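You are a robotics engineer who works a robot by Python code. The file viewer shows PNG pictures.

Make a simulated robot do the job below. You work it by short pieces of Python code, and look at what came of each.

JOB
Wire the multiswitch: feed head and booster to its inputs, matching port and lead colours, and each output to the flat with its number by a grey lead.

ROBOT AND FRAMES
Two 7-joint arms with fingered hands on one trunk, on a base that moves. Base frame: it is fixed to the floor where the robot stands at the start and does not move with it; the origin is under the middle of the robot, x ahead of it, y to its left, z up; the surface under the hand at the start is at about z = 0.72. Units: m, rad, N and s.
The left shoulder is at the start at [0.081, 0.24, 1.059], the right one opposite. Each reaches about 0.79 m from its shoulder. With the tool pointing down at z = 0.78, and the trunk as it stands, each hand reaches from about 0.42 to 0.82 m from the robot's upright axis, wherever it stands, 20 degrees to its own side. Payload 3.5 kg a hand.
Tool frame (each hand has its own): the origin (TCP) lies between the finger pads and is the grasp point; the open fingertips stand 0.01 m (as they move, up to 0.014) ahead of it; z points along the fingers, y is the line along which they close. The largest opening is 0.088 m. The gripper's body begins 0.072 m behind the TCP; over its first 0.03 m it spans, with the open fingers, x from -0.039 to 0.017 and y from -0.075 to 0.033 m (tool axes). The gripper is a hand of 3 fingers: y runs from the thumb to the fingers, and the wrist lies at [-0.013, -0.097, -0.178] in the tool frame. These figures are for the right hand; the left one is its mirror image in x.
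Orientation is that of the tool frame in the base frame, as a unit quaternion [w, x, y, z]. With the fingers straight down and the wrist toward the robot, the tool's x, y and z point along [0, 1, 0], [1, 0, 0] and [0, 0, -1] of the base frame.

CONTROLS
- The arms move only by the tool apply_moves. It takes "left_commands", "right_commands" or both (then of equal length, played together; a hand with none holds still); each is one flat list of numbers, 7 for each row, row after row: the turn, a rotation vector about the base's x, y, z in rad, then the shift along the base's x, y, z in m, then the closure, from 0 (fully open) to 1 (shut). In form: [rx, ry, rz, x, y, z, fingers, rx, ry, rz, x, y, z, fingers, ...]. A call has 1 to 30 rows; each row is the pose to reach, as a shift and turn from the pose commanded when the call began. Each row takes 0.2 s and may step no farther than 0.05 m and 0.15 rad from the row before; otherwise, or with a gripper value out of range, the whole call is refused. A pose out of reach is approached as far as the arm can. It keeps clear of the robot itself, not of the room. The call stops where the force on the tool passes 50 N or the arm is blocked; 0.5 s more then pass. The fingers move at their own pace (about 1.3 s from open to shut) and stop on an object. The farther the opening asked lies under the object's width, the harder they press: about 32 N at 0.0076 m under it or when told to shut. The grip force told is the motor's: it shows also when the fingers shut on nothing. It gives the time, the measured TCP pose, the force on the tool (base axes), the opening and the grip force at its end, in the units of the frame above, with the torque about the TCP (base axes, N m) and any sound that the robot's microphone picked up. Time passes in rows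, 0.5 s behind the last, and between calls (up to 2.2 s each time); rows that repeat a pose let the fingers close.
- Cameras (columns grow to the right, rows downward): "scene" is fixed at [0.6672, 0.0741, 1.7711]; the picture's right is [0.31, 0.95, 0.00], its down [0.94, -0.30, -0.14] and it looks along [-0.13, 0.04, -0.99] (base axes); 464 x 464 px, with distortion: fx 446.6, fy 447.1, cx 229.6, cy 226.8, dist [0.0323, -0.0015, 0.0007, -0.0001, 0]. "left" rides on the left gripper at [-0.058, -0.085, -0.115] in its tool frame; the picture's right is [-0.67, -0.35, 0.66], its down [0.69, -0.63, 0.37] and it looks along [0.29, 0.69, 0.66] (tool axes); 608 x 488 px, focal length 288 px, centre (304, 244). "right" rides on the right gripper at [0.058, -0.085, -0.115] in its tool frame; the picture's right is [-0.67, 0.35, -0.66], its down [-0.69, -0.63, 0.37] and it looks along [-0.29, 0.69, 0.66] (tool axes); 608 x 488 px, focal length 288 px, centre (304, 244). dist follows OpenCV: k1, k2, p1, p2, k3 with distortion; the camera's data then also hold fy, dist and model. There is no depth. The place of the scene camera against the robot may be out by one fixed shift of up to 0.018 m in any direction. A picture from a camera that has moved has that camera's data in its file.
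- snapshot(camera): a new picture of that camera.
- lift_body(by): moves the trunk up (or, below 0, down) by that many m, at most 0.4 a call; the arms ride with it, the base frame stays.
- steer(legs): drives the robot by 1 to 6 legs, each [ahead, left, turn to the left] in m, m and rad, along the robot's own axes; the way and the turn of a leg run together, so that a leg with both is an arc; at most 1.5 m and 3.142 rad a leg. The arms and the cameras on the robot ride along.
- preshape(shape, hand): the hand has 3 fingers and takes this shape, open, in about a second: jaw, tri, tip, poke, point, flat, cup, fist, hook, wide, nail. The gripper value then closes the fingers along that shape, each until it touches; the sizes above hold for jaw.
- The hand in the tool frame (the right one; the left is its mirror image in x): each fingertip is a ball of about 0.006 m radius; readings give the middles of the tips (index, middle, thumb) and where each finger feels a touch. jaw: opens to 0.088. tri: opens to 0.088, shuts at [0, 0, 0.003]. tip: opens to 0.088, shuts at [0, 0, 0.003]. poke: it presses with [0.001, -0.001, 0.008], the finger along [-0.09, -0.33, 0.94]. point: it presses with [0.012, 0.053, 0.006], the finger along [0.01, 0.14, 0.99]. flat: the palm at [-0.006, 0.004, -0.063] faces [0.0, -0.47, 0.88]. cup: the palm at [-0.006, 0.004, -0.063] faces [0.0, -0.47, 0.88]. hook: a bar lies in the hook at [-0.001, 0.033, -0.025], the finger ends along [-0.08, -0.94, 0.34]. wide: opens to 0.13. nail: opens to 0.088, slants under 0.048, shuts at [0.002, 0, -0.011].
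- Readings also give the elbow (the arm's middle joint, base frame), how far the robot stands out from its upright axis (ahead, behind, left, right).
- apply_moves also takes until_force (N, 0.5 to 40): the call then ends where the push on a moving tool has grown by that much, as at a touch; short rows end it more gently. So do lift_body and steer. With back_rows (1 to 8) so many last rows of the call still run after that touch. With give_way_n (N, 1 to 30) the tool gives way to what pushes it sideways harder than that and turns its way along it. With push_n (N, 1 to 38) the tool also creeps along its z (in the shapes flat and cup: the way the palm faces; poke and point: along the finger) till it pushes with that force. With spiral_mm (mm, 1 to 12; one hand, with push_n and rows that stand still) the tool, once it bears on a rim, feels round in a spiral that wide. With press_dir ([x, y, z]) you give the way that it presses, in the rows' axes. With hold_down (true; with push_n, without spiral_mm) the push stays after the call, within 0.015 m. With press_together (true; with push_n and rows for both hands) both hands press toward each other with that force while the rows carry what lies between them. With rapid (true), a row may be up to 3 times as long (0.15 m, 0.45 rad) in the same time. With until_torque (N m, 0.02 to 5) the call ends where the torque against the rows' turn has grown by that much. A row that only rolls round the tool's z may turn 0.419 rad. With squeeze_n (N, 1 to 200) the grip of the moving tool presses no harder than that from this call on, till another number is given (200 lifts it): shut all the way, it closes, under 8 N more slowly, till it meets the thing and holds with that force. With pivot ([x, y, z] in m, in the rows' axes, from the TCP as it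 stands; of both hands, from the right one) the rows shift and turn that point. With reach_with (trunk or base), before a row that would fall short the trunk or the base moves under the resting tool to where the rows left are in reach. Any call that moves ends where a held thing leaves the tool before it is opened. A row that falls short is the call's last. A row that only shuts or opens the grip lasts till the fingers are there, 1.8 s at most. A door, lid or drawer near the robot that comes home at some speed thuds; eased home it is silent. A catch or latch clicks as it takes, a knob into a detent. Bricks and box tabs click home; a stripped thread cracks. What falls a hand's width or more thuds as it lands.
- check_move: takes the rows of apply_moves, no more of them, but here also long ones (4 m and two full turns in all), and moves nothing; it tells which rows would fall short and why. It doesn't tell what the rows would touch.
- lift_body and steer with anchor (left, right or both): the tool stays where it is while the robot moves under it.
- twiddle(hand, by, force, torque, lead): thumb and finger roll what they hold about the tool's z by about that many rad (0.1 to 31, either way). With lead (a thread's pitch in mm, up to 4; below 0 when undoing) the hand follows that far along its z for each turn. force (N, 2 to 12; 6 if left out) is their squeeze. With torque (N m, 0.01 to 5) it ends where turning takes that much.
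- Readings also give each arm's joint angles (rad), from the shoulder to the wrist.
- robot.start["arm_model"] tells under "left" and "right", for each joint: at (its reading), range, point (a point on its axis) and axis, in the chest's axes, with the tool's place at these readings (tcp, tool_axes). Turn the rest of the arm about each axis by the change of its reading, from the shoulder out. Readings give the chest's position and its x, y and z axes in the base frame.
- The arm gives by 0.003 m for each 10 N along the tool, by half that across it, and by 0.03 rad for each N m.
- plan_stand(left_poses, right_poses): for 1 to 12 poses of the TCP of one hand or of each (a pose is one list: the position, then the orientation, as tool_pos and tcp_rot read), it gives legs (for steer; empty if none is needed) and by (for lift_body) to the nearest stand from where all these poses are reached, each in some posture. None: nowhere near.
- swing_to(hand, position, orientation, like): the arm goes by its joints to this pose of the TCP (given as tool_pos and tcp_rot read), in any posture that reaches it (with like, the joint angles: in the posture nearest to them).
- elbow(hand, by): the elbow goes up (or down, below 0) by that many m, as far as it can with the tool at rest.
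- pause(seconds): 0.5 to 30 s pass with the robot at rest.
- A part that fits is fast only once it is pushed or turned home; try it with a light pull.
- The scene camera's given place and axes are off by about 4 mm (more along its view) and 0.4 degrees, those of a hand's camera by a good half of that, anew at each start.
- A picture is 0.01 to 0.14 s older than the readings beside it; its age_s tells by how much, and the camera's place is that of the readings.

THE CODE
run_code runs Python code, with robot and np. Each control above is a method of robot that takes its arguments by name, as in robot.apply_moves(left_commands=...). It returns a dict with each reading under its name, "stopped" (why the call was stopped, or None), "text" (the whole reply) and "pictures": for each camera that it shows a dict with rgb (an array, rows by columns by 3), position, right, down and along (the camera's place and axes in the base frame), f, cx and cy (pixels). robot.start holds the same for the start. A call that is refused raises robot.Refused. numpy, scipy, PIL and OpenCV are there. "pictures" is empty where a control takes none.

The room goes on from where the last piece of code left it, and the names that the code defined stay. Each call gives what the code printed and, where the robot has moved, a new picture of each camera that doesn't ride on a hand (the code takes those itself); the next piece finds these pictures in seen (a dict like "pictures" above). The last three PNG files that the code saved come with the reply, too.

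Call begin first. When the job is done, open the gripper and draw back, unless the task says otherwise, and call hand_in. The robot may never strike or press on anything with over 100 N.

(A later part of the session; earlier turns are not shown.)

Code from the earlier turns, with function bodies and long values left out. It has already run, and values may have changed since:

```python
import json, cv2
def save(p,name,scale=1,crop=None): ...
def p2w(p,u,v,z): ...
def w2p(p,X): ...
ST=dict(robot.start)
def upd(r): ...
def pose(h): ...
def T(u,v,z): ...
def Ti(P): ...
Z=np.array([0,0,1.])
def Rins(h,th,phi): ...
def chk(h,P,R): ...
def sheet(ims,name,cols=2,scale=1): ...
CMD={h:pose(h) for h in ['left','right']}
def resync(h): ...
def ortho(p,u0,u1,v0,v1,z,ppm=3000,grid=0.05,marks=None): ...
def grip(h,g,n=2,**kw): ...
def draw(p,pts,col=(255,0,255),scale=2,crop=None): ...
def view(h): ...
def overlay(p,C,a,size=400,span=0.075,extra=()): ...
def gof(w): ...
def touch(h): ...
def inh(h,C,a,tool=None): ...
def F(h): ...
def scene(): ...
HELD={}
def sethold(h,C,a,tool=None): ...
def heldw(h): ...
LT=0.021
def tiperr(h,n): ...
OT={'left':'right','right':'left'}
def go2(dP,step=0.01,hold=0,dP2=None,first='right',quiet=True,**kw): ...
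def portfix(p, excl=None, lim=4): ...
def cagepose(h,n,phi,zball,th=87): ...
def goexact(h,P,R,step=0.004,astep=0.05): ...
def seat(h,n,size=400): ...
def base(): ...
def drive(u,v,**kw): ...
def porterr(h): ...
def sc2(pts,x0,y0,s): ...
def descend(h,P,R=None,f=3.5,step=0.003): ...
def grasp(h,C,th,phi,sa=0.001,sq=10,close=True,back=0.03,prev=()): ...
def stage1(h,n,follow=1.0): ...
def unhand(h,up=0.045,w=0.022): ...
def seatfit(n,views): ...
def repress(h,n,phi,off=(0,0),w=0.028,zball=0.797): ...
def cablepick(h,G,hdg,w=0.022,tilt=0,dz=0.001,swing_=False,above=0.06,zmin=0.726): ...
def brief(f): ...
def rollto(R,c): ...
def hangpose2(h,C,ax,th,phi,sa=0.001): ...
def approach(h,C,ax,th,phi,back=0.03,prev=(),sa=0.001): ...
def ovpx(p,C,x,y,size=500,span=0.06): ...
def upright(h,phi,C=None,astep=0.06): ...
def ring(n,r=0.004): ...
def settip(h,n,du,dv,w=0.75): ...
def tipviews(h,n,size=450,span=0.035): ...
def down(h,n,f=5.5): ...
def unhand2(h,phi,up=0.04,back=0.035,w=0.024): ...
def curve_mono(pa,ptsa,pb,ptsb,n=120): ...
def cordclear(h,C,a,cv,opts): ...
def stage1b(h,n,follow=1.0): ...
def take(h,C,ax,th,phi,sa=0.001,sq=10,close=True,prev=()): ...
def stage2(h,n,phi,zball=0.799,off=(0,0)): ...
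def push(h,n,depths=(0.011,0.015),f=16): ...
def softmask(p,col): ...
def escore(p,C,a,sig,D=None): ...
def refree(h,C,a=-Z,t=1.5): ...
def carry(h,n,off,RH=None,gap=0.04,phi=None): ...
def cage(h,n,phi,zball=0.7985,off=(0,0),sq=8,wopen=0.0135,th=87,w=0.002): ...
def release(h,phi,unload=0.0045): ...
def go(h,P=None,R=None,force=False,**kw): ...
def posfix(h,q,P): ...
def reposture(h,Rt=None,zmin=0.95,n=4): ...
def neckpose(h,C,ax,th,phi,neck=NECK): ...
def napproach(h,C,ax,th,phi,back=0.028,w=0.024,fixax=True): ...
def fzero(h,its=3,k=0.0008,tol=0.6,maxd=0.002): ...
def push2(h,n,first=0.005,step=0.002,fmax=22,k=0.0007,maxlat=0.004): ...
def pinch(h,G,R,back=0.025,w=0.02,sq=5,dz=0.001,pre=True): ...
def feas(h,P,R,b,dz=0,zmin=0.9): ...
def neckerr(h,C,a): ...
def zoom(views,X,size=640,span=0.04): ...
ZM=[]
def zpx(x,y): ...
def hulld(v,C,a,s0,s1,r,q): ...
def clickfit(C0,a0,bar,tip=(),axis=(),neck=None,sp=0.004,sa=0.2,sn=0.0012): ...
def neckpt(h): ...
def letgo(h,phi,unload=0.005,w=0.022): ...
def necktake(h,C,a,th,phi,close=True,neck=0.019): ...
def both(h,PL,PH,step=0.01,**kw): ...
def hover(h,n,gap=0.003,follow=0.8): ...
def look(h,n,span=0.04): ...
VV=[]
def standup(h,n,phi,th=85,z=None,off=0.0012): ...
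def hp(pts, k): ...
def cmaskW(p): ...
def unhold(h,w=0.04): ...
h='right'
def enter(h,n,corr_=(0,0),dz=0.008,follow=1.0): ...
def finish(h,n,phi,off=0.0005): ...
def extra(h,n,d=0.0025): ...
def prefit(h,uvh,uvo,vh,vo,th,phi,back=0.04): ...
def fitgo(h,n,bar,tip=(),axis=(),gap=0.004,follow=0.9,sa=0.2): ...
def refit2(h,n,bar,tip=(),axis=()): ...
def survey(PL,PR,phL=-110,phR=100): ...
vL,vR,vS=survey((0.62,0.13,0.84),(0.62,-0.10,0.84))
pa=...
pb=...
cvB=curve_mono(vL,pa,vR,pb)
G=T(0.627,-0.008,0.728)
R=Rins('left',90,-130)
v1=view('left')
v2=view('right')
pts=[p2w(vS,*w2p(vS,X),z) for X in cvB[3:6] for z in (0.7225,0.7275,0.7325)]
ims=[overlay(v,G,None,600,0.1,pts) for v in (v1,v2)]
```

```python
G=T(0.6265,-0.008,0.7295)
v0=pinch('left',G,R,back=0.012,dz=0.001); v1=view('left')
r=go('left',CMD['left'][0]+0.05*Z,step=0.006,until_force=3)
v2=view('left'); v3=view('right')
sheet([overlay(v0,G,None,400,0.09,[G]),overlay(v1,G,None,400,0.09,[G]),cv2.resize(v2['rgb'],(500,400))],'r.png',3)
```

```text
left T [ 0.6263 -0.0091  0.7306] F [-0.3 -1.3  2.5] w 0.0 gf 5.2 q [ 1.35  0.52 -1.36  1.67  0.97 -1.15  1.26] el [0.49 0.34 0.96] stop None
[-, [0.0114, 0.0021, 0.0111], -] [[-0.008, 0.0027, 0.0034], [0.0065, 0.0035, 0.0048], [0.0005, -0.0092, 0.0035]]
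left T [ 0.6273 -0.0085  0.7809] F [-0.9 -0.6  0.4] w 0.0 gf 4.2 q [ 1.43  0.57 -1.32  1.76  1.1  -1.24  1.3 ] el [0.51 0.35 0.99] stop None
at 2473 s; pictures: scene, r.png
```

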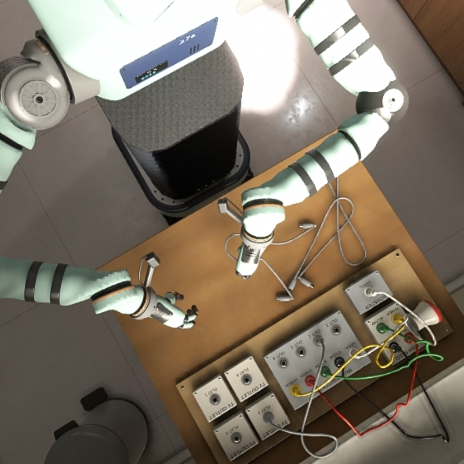

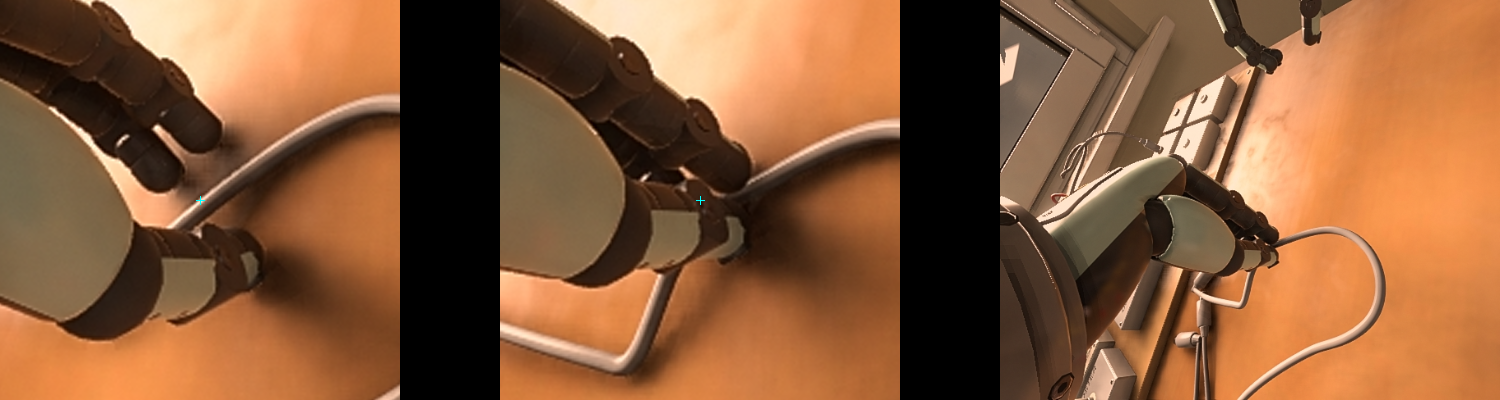

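```python
go('right',T(0.66,-0.21,0.88),Rins('right',60,90),step=0.025,quiet=True)
r=go('left',T(0.66,0.0,0.93),step=0.008,until_force=3,quiet=True)
r=go('left',T(0.68,0.01,1.06),Rins('left',80,-125),step=0.008,until_force=3,quiet=True)
r=go('left',T(0.71,-0.02,1.15),Rins('left',70,-125),step=0.008,until_force=3)
go('right',T(0.69,-0.12,0.89),Rins('right',68,80),g=gof(0.024),step=0.02,quiet=True)
upd(robot.pause(seconds=3))
vL=portfix(view('left')); vR=portfix(view('right')); sheet([vL,vR],'r.png',2)
```

```text
left T [ 0.7094 -0.019   1.1507] F [ 0.5 -0.4 -0.2] w 0.0 gf 5.2 q [ 2.04  0.59 -0.96  1.08  2.14 -1.56  0.98] el [0.51 0.3  1.19] stop None
at 2504 s; pictures: scene, r.png
```

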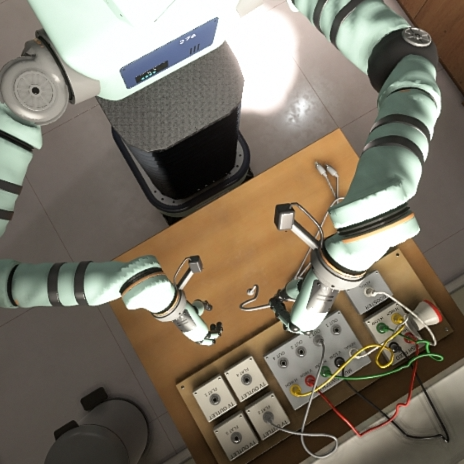

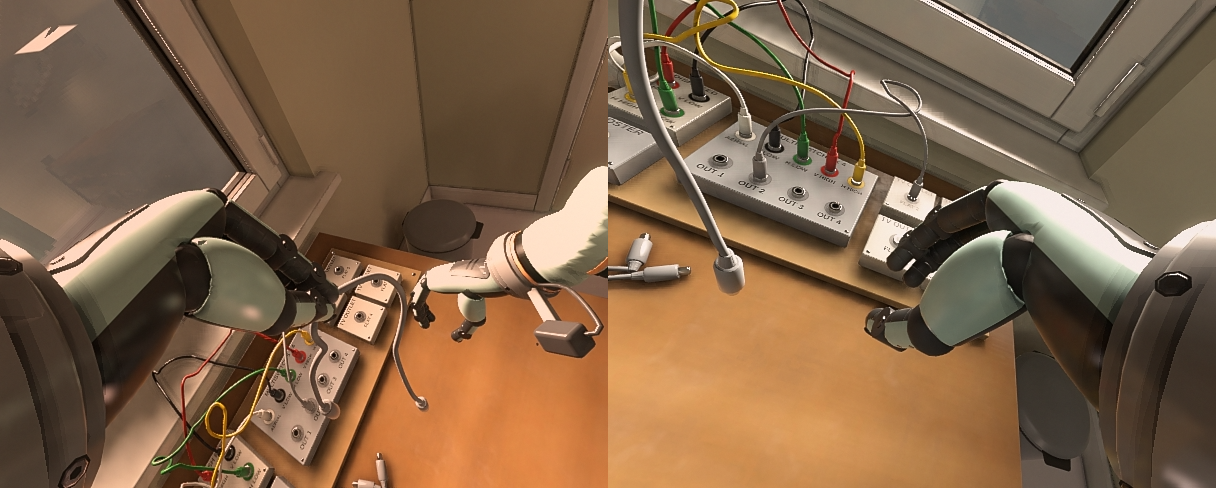

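```python
C,a=prefit(h,(121,274),(423,404),vR,vL,73,82)
```

```text
[ 0.684  -0.0309  0.8517] [[-0.9, 0.4], [-0.3, -0.4]]
None 2
C [ 0.6877 -0.029   0.8518] head -22.9 pitch -86.3 6.1
at 2508 s; pictures: scene, r.png
```

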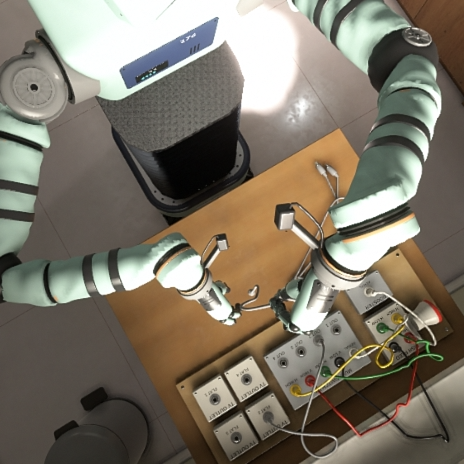

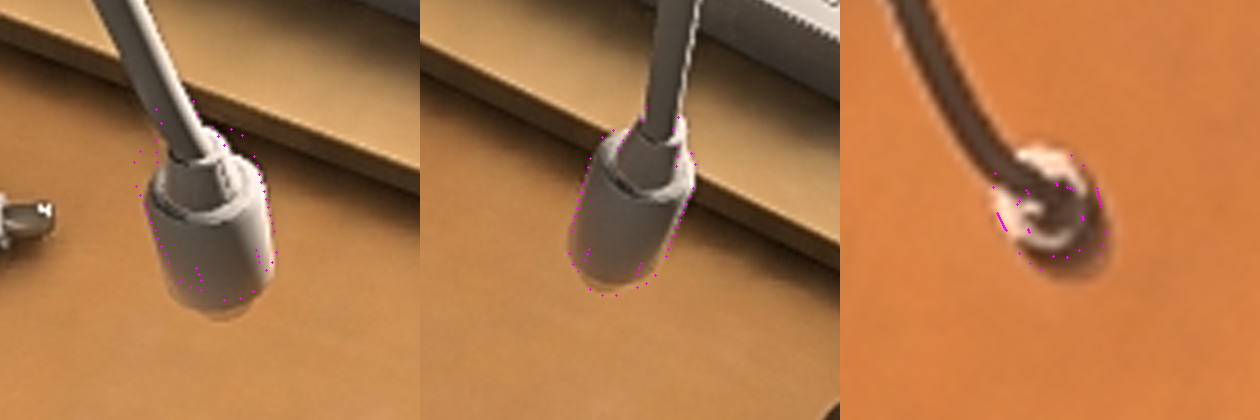

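```python
r=necktake(h,T(0.6865,-0.0295,0.8518),-Z,73,82)
```

```text
moved [0.9 1.9 0.9] neck err (tool) [2.4 1.4 0.6] 5.6
0.003 3.3 [[0.0031, 0.0053, 0.0037], [-0.0032, 0.003, 0.0053], [0.0003, 0.0015, 0.0045]] [[0.0063, 0.0062, 0.0031], [-0.0082, 0.0042, 0.0021], [-0.0004, -0.0038, 0.0012]]
at 2515 s; pictures: scene, r.png
```

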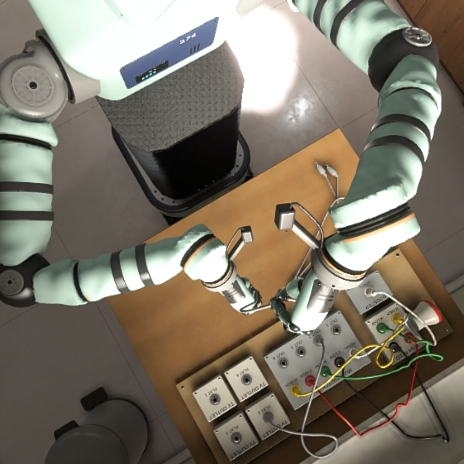

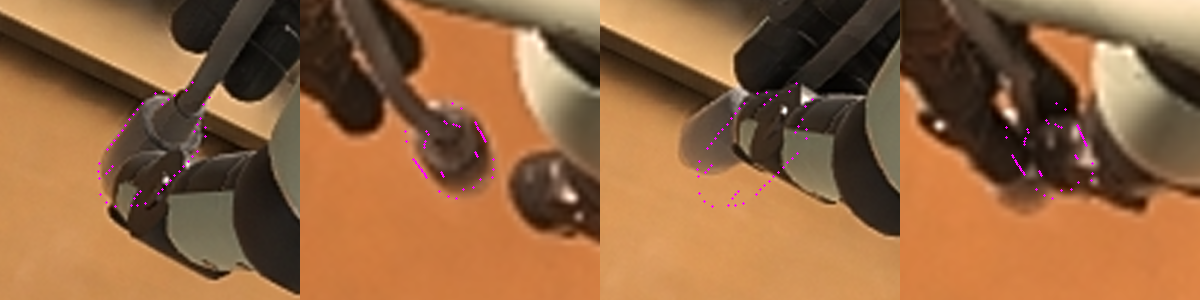

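```python
grip(h,gof(0.014),n=3); upd(robot.pause(seconds=1.5))
v0=[view(h),view(OT[h])]
go(h,CMD[h][0]+T(-0.001,-0.001,-0.002),step=0.002,hold=1,quiet=True)
grip(h,gof(0.008),n=2); grip(h,gof(0.002),n=4,squeeze_n=7); print(ST[h+'_gripper_width'],ST[h+'_finger_force'],touch(h),ST[h+'_fingertips'])
sethold(h,neckpt(h)-0.019*Z,-Z)
sheet([overlay(v,*heldw(h),300,0.06) for v in v0+[view(h),view(OT[h])]],'r.png',4)
```

```text
0.0012 1.6 [[0.004, 0.0039, 0.0043], [-0.0044, 0.003, 0.0092], [0.0017, -0.0011, 0.0054]] [[0.0065, 0.007, 0.0036], [-0.007, 0.0052, 0.003], [-0.0006, -0.0068, 0.0017]]
at 2526 s; pictures: scene, r.png
```

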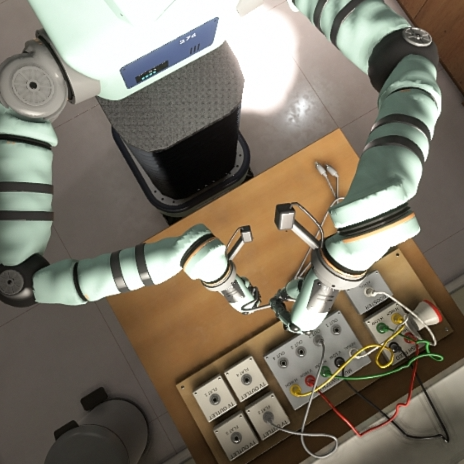

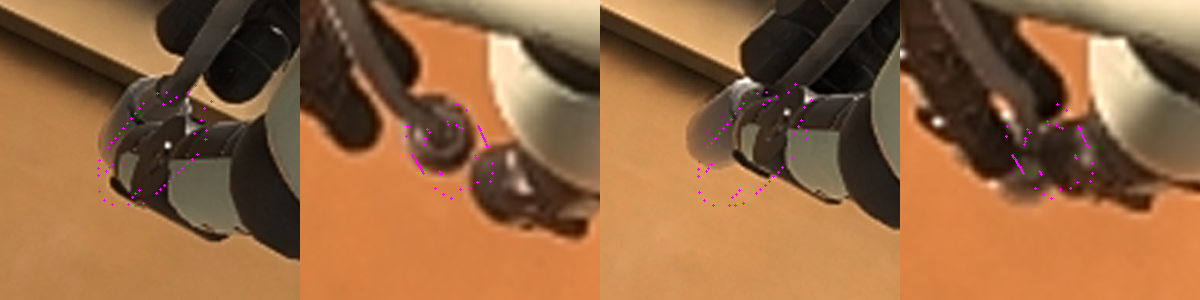

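```python
go(h,CMD[h][0]+0.01*Z,step=0.01,quiet=True)
N=neckpt(h); P=N+T(-0.0,0.09,0.245); R=Rins('left',50,-110); print(chk('left',P,R))
go('left',P,R,step=0.008,astep=0.06,quiet=True,hold=1,until_force=2.5)
go2(-0.07*Z,step=0.01,first=h,hold=2)
upd(robot.pause(seconds=1)); print(touch(h),ST[h+'_finger_force'])
va=portfix(view(h)); vb=portfix(view(OT[h])); zoom([va,vb],neckpt(h)-0.02*Z,span=0.05)
```

```text
every row is in reach
[[0.0035, 0.005, 0.0049], [-0.004, 0.0026, 0.0091], -] 0.4
at 2539 s; pictures: scene, z.png
```

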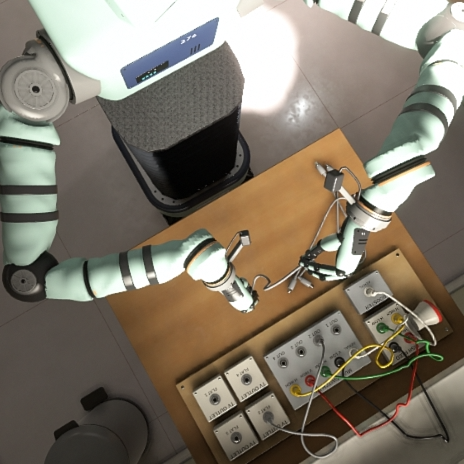

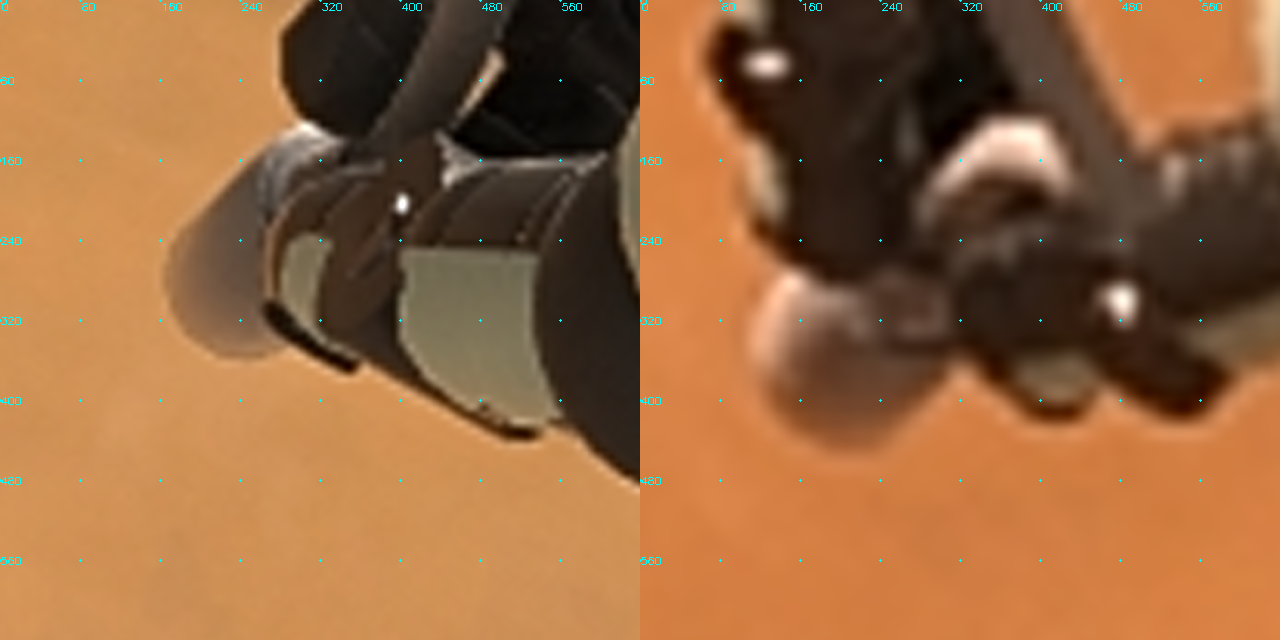

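```python
a0=T(0.25,0.05,-1); a0/=np.linalg.norm(a0)
C3,a3=clickfit(neckpt(h)+0.022*a0,a0,[(305,124),(265,145),(222,185),(180,228),(163,270),(172,315),(205,348),(245,359),(280,352),(790,274),(757,310),(750,355),(768,410),(810,443),(860,450),(900,420),(945,372)],sa=0.3,sp=0.004)
print(inh(h,C3,a3),np.round(Ti(C3-0.018*a3-neckpt(h))*1000,1),np.round(Ti(C3+LT*a3-neckpt(h))*1000,1))
sheet([overlay(v,C3,a3,450,0.05) for v in (va,vb)],'r.png',2)
```

```text
C [ 0.6891 -0.0248  0.7895] head 6.5 pitch -78.1 rms 0.71 tip sd [0.6 0.3 1. ]
inhand c [-1.5  4.5 23.7] th 75.9 yaw 11.7 [ 1.2  4.1 -2.7] [  9.2   5.  -40.9]
at 2539 s; pictures: r.png
```

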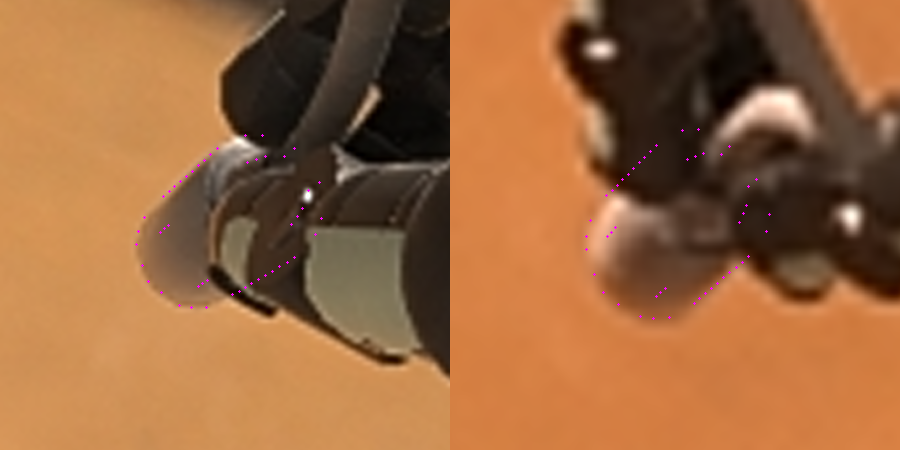

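```python
N=neckpt(h); dz=N[2]-(0.7205+0.05)
go2(-dz*Z,step=0.008,first=h)
r=go2(-0.013*Z,step=0.001,first=h,until_force=2.0); print(Ti(neckpt(h)),F(h),touch(h))
v0=view(h)
N=neckpt(h); R=Rins(h,78,82); c=CMD[h][1].T@(N-CMD[h][0])
go(h,N+T(0.010,0.002,0)-R@c,R,step=0.001,astep=0.03,hold=2,quiet=True); print(Ti(neckpt(h)),F(h),touch(h))
v1=view(h)
r=go2(-0.004*Z,step=0.001,first=h,until_force=3.0); print(Ti(neckpt(h)),F(h),touch(h))
v2=view(h)
go2(0.03*Z,step=0.004,first=h,hold=2); print(touch(h),ST[h+'_finger_force'])
va=view(h); vb=view(OT[h])
sheet([overlay(v,v['tool'][0]-0.02*Z,None,300,0.06) for v in (v0,v1,v2,va)],'r.png',4); zoom([va,vb],neckpt(h)-0.02*Z,span=0.05)
```

```text
right T [ 0.6848 -0.0294  0.7664] F [-0.4 -0.2  1. ] w 0.0011 gf 0.9 q [ 1.21  0.85 -1.18  1.85  0.93 -1.34  2.03] el [ 0.46 -0.34  0.97] stop stopped in row 10 (right hand): the force on the tool changed by as much as was asked; the commanded pose now lies on the row's line, as far along as the tool got
[ 0.6851 -0.029   0.7636] [-0.4 -0.2  1. ] [[0.0038, 0.0038, 0.0049], [-0.0043, 0.0031, 0.0096], -]
[ 0.6963 -0.0264  0.7628] [ 0.6 -0.3  1.2] [[0.0035, 0.0028, 0.005], -, [0.0009, -0.0006, 0.0042]]
[ 0.6948 -0.027   0.7604] [ 0.1 -0.7  3.1] [[0.0044, 0.0038, 0.0036], [-0.0047, 0.0028, 0.0094], [0.0012, -0.0021, 0.0028]]
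[[0.0038, 0.0047, 0.0039], [-0.0042, 0.0029, 0.0083], [0.0008, -0.0025, 0.0032]] 0.2
at 2551 s; pictures: scene, r.png, z.png
```

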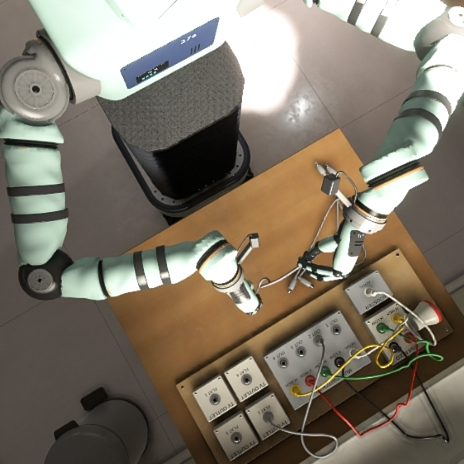

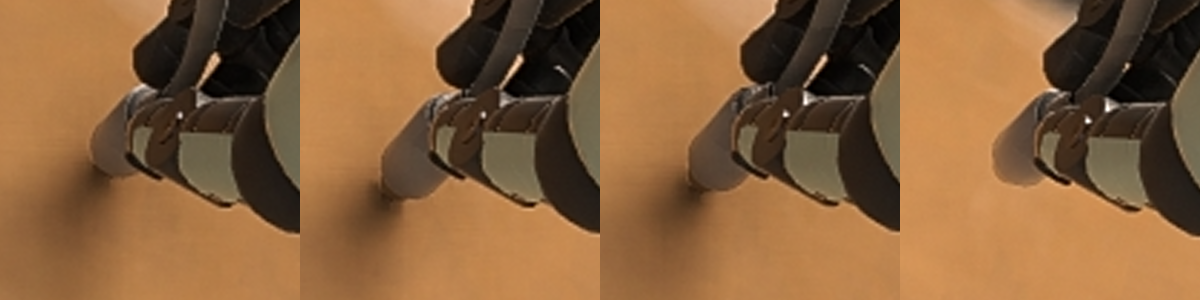

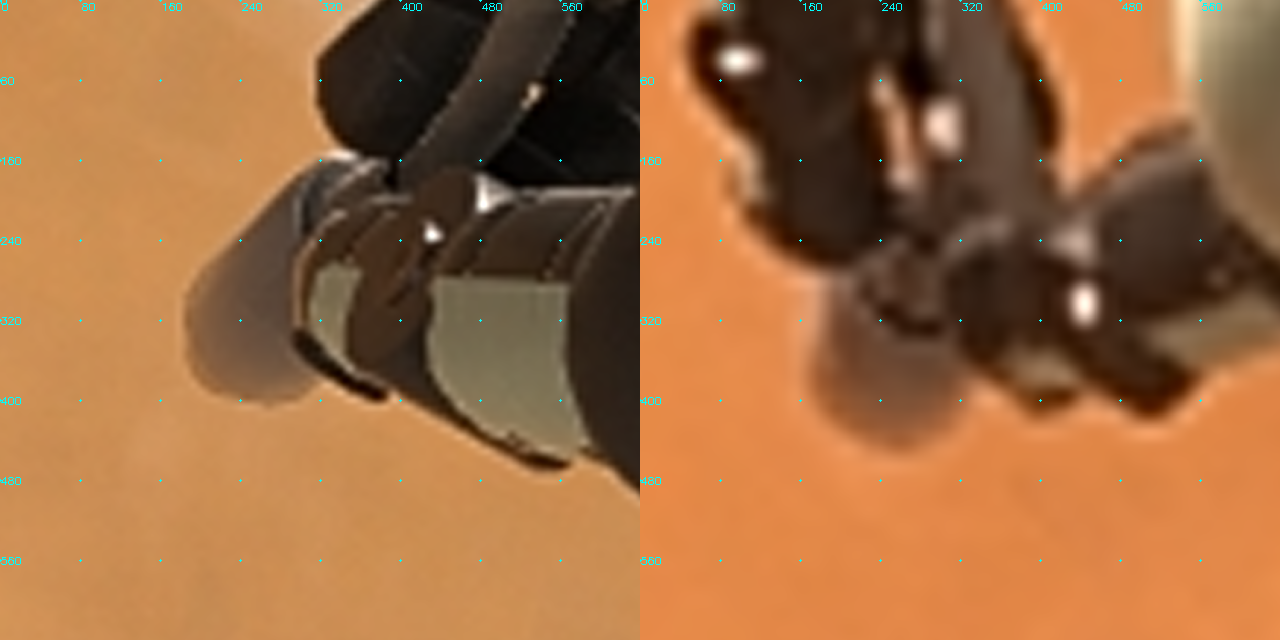

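```python
n='o3'
go2(0.10*Z,step=0.012,first=h)
N=neckpt(h); go('left',N+T(0.02,0.08,0.25),step=0.008,quiet=True,until_force=2.5)
drive(0.21,0.02)
upd(robot.lift_body(by=-0.06)); resync('left'); resync('right')
N=neckpt(h); print(Ti(N),Ti(CMD['left'][0]-N))
d=T(0.815,-0.005,0.83)-N; go2(d,step=0.008,first=h,hold=2)
upd(robot.pause(seconds=1))
print(touch(h),ST[h+'_finger_force'])
va=portfix(view(h)); vb=portfix(view(OT[h])); sheet([va,vb],'r.png',2); zoom([va,vb],neckpt(h)-0.022*Z,span=0.05)
```

```text
base [0.2122 0.0207 0.219 ] None
[ 0.786  -0.0591  0.8295] [0.0185 0.0788 0.252 ]
[[0.004, 0.0043, 0.004], -, [0.0008, -0.0024, 0.0033]] 0.6
at 2566 s; pictures: scene, r.png, z.png
```

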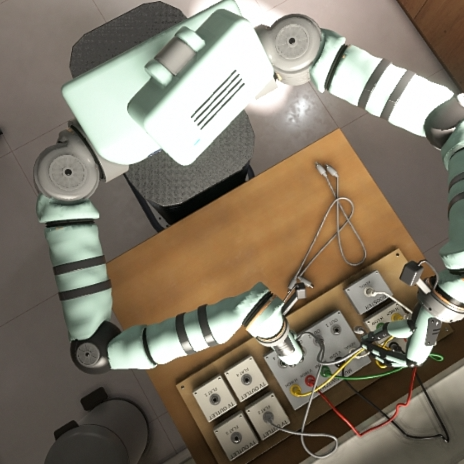

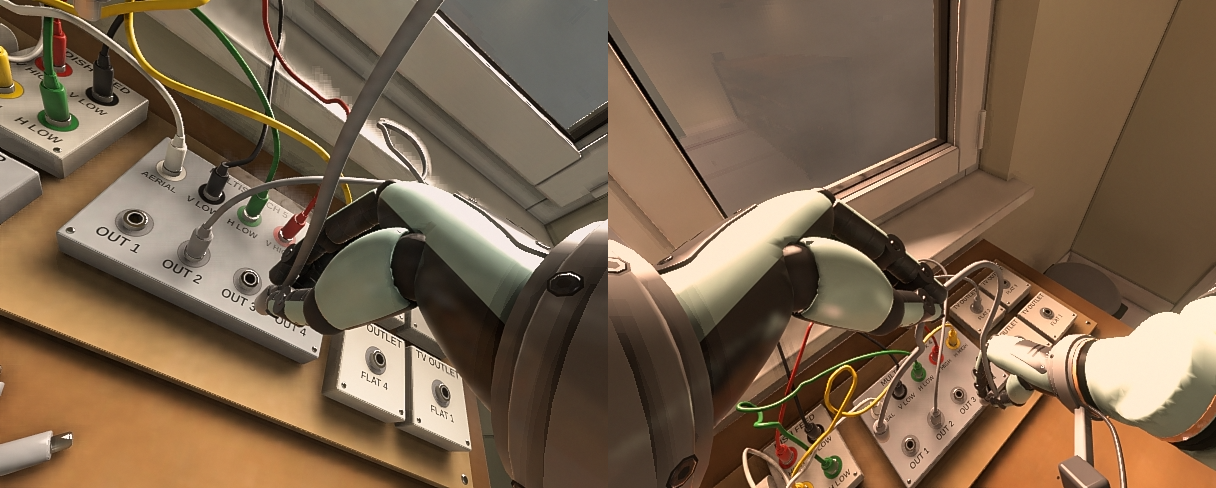

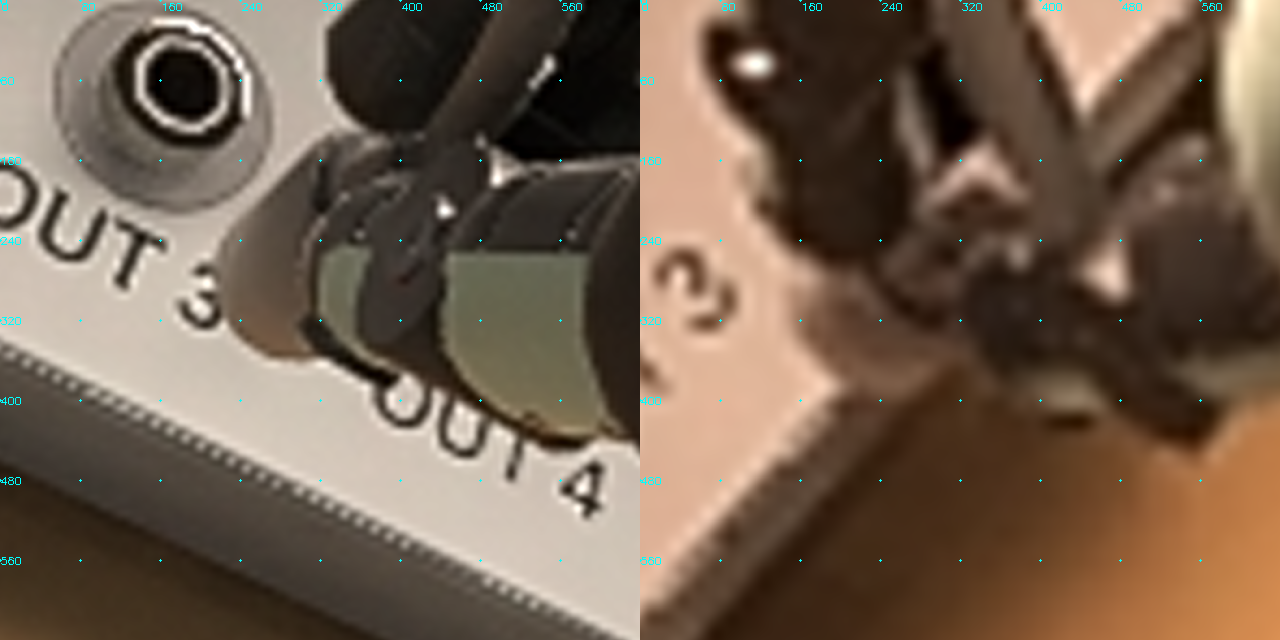

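```python
N=neckpt(h); P=N+T(0.045,0.06,0.265); print(chk('left',P,Rins('left',50,-105)))
go('left',P,Rins('left',50,-105),step=0.005,quiet=True,until_force=2.0)
upd(robot.pause(seconds=1.5))
print(touch(h),ST[h+'_finger_force'],F('left'))
va=portfix(view(h)); vb=portfix(view(OT[h])); zoom([va,vb],neckpt(h)-0.022*Z,span=0.05)
```

```text
every row is in reach
[[0.0045, 0.0044, 0.0042], -, [0.0009, -0.0013, 0.0037]] 0.5 [-0.6  0.5 -0.2]
at 2572 s; pictures: scene, z.png
```

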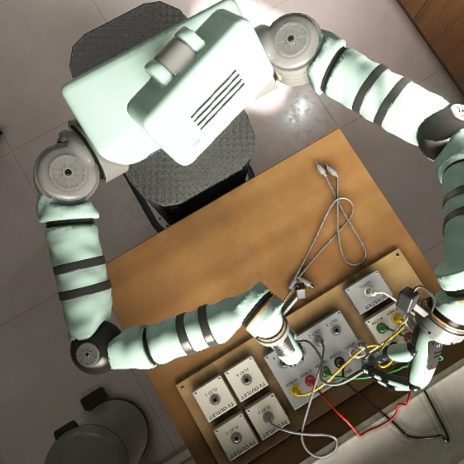

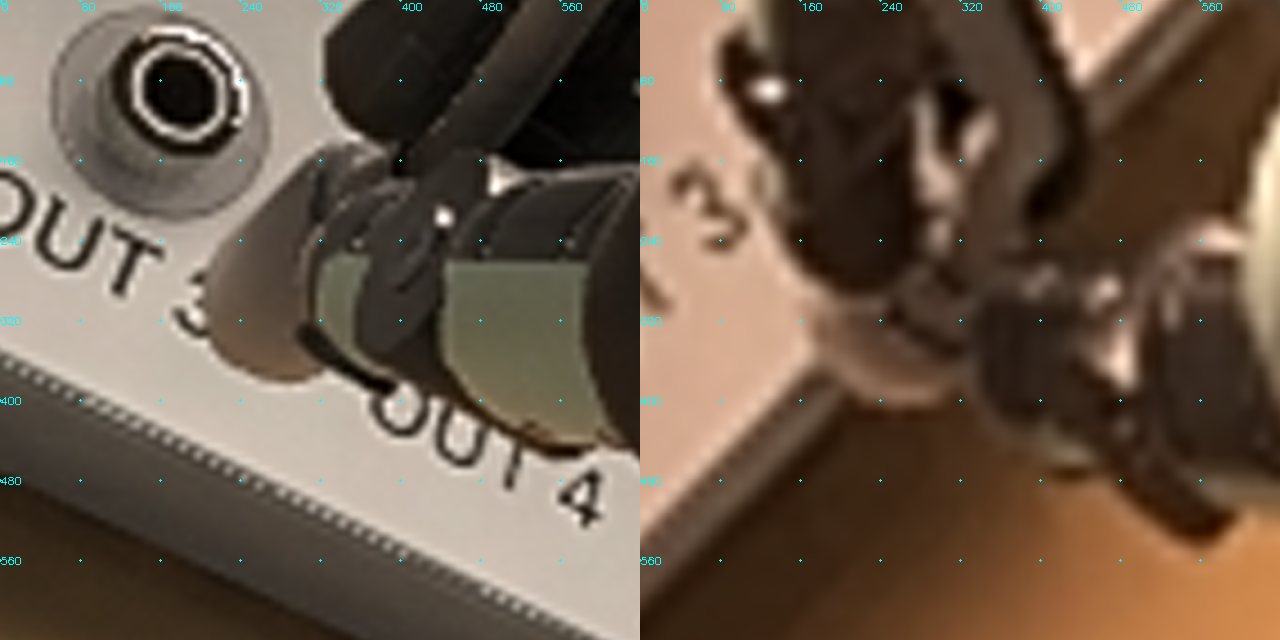

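```python
a0=T(0.15,0.0,-1); a0/=np.linalg.norm(a0)
C3,a3=clickfit(neckpt(h)+0.022*a0,a0,[(335,143),(300,170),(255,215),(215,258),(203,300),(213,345),(245,372),(285,382),(322,372),(812,300),(815,345),(840,382),(880,402),(925,404),(965,388)],sa=0.3,sp=0.002,neck=neckpt(h)-0.004*Z,sn=0.002)
print(inh(h,C3,a3),np.round(Ti(C3-0.018*a3-neckpt(h))*1000,1),np.round(Ti(C3+LT*a3-neckpt(h))*1000,1))
sheet([overlay(v,C3,a3,450,0.05) for v in (va,vb)],'r.png',2)
```

```text
C [ 0.8193 -0.0047  0.8091] head -14.6 pitch -81.0 rms 0.81 tip sd [0.7 0.4 0.9]
inhand c [-2.1  2.8 22.4] th 77.0 yaw 9.0 [ 0.5  2.2 -1.3] [  6.4   0.7 -39.8]
at 2572 s; pictures: r.png
```

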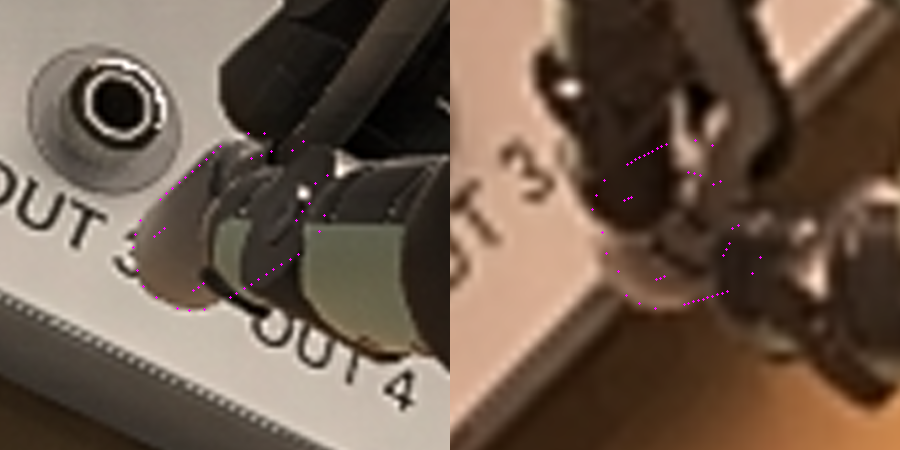

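```python
sethold(h,C3,a3); hover(h,n,0.003,follow=1.0)
C,a=heldw(h); sheet([overlay(v,C,a,400,0.05) for v in VV],'r.png',2)
```

```text
(array([-1.6,  1.7,  3.7]), 9.1) [ 0.2 -0.2  0. ] [ 0.2 -0.4 -0.7] [[0.0036, 0.004, 0.0039], -, [0.0004, -0.0014, 0.0032]]
at 2579 s; pictures: scene, z.png, r.png
```

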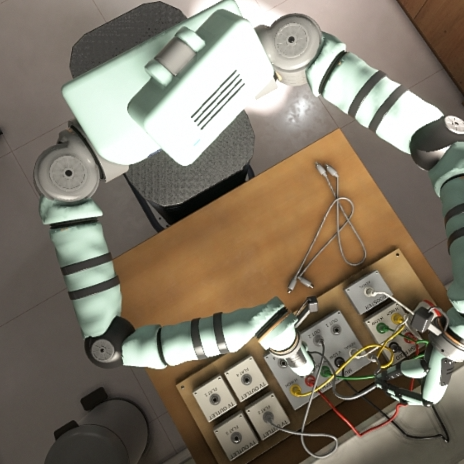

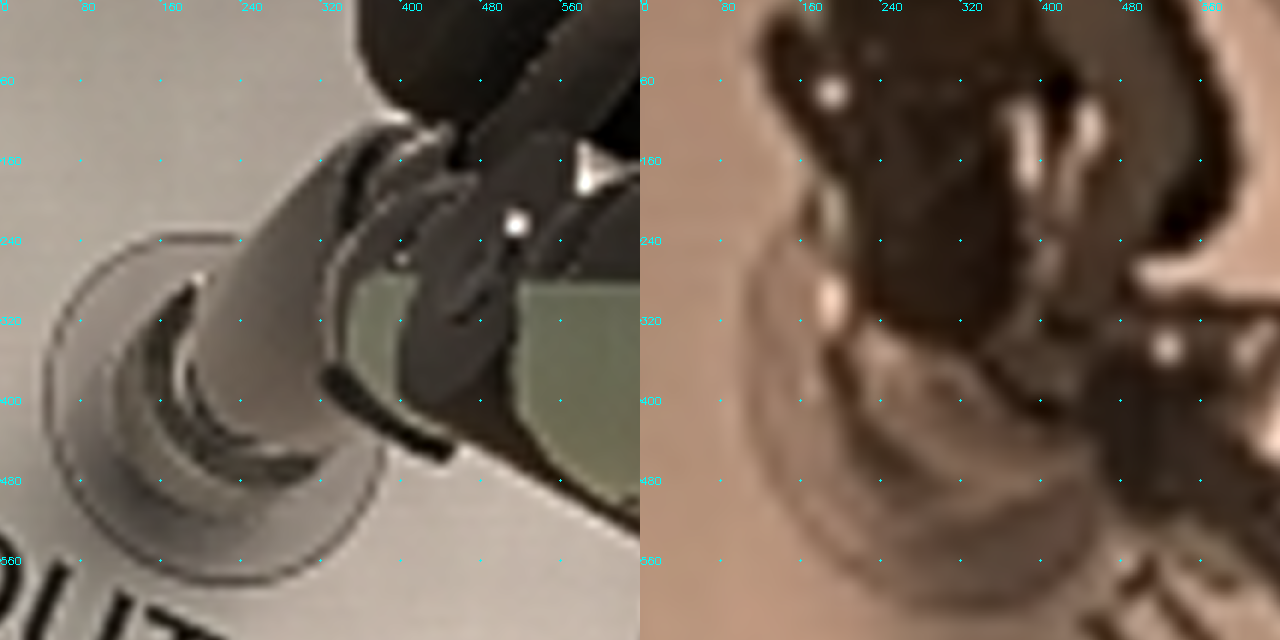

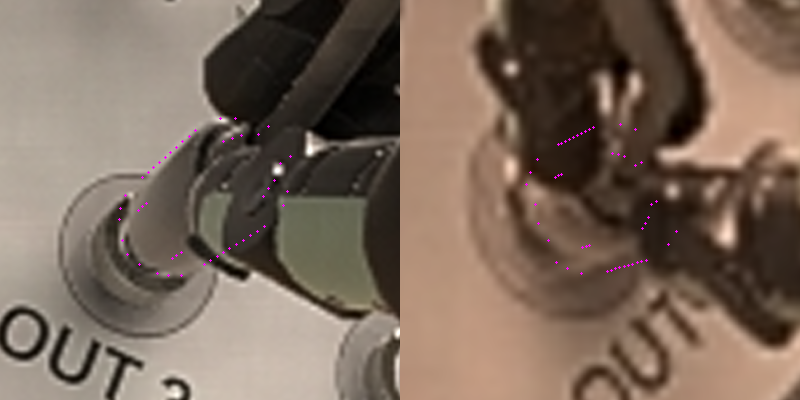

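```python
h='right'; n='o3'
look(h,n)
print(tiperr(h,n))
```

```text
(array([-1.6,  1.7,  3.7]), 9.1)
at 2579 s; pictures: z.png
```

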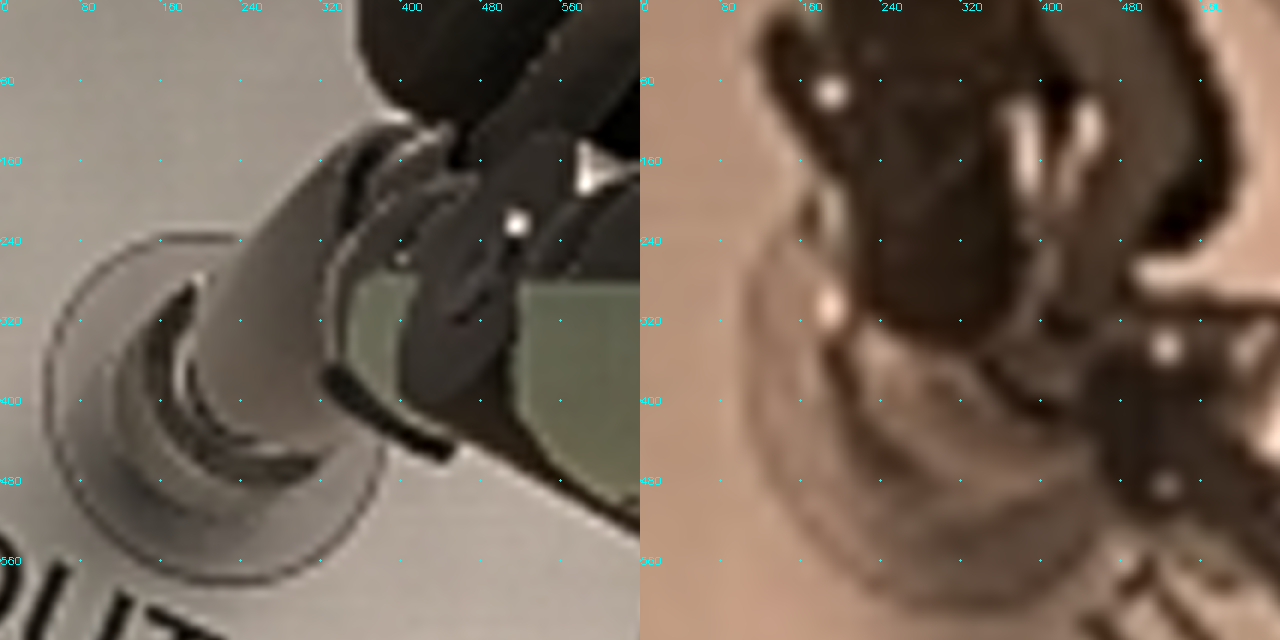

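```python
bar=[(365,128),(310,175),(255,235),(205,295),(187,345),(200,400),(240,440),(290,452),(350,432),(862,360),(880,420),(930,470),(985,490)]
old=HELD[h]
e=refit2(h,n,bar)
C,a=heldw(h); sheet([overlay(v,C,a,560,0.04) for v in VV],'r.png',2)
```

```text
C [0.8528 0.0054 0.7832] head -23.1 pitch -80.3 rms 0.89 tip sd [0.7 0.4 1.1]
tip [-0.2 -0.   1.3] inhand c [-3.5  4.3 24.6] th 75.4 yaw 9.4 [ 1.8  1.5 -3.7]
at 2579 s; pictures: r.png
```

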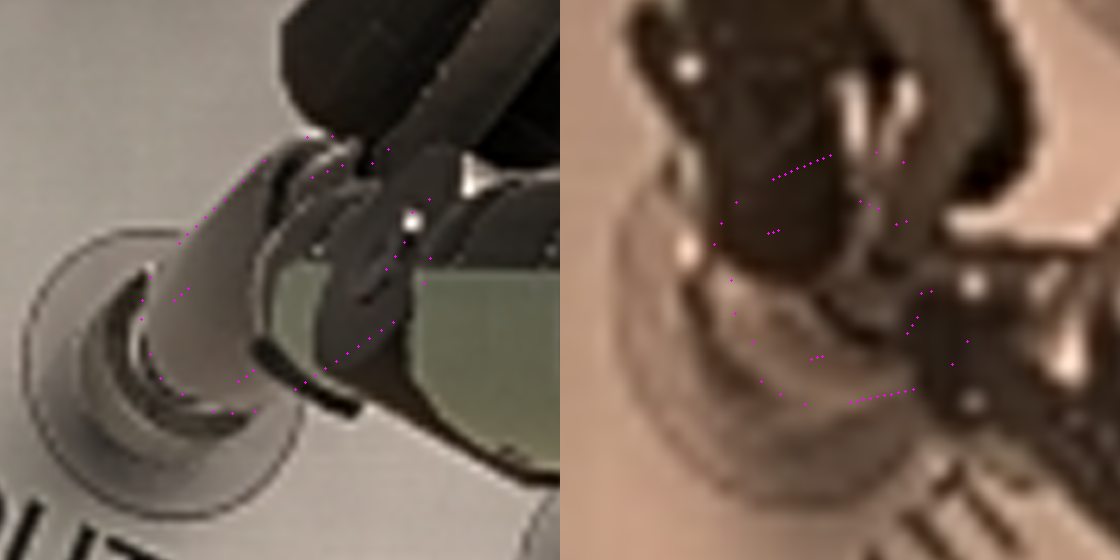

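```python
enter(h,n,(0.4,0),0.008)
```

```text
right T [0.8484 0.0045 0.8013] F [0.1 0.2 0.8] w 0.0 gf 1.0 q [ 1.57  0.67 -1.07  1.65  1.27 -1.68  2.  ] el [ 0.62 -0.29  0.95] stop stopped in row 8 (right hand): the force on the tool changed by as much as was asked; the commanded pose now lies on the row's line, as far along as the tool got
(array([-0.1,  0. , -5.4]), 9.7) [] [-8.2  1.  37.1] [-0.7  0.5 -0.3] [[0.0039, 0.0047, 0.0039], [-0.0032, 0.0025, 0.0085], [0.0008, -0.0013, 0.0026]]
at 2583 s; pictures: scene, z.png
```

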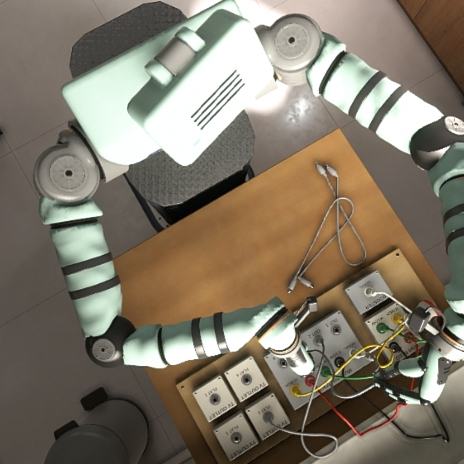

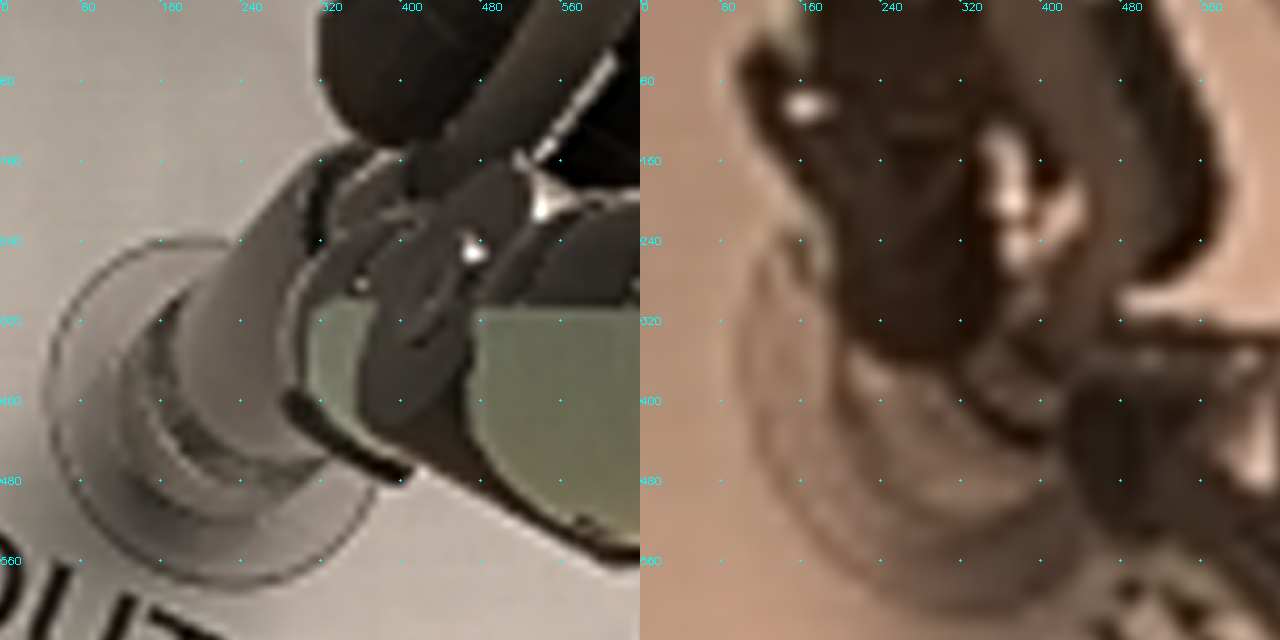

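```python
ok=finish(h,n,82)
```

```text
neck [-8.2  1.  37.1]
neck [ 0.7  0.4 39.7] [ 0.4  0.5 -0.6] [[0.0043, 0.0033, 0.0034], -, [0.0014, -0.0027, 0.0038]] 0.6
z 0.8007 [ 0.8 -0.5  5.5] [] None [[0.0039, 0.0039, 0.0044], [-0.004, 0.0018, 0.008], [0.001, -0.0018, 0.0035]]
z 0.7994 [ 0.8 -0.7  7.3] [] None [[0.004, 0.0031, 0.0039], [-0.0046, 0.0018, 0.0084], [0.0006, -0.0027, 0.0037]]
z 0.7985 [ 1.1 -1.1  9.3] [] None [[0.0046, 0.003, 0.0035], [-0.0053, 0.0026, 0.0079], [-0.0007, -0.0033, 0.0052]]
z 0.7974 [ 0.9 -1.4 11.8] [] None [[0.0036, 0.0032, 0.0042], [-0.0046, 0.0013, 0.0065], [-0.0005, -0.0044, 0.0044]]
z 0.7932 [-0.2 -1.   9.5] ['heard: snap'] None [[0.0037, 0.0024, 0.0034], [-0.0047, 0.001, 0.0069], [0.001, -0.0044, 0.0057]]
True [ 1.1 -1.1 29.5]
at 2593 s; pictures: scene, z.png
```

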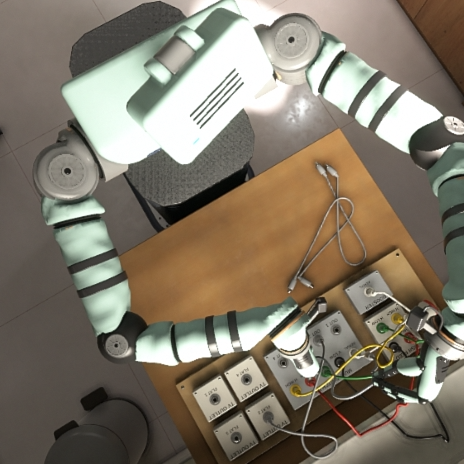

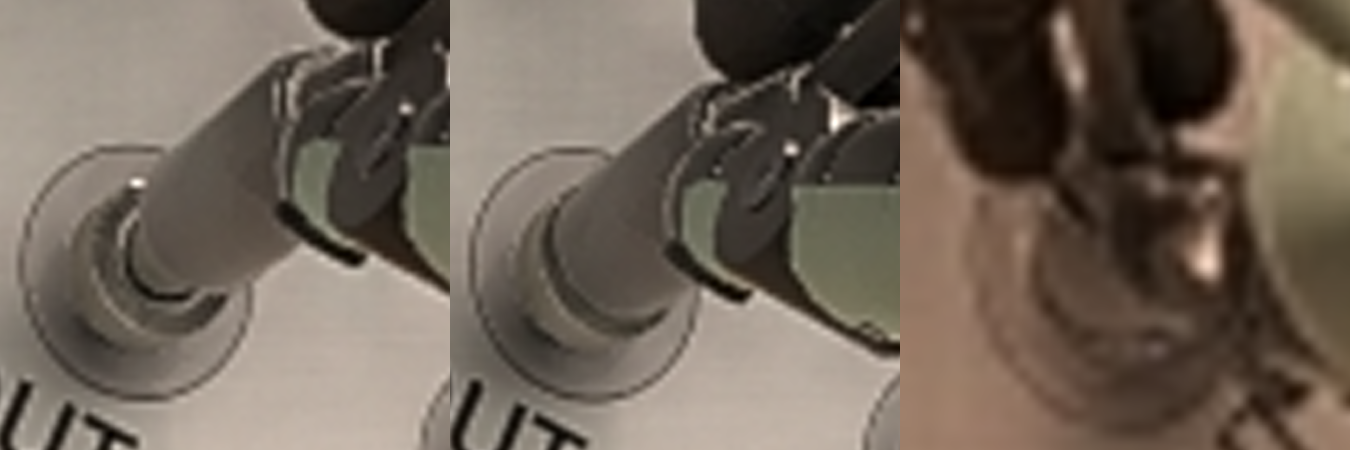

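```python
extra(h,n); letgo(h,82,unload=0.007)
print(Ti(pose('right')[0]),Ti(pose('left')[0]))
vL=portfix(view('left')); vR=portfix(view('right'))
sheet([vL,vR],'r.png',2)
```

```text
extra [-1.1 -2.  12.8] [ 1.1 -0.2 29. ] []
letgo None [ 0.1  0.4 -0.5] [ 0.1 -0.2 -0.8] None []
[ 0.8541 -0.0208  0.8272] [0.8956 0.0635 1.0534]
at 2600 s; pictures: scene, r.png
```

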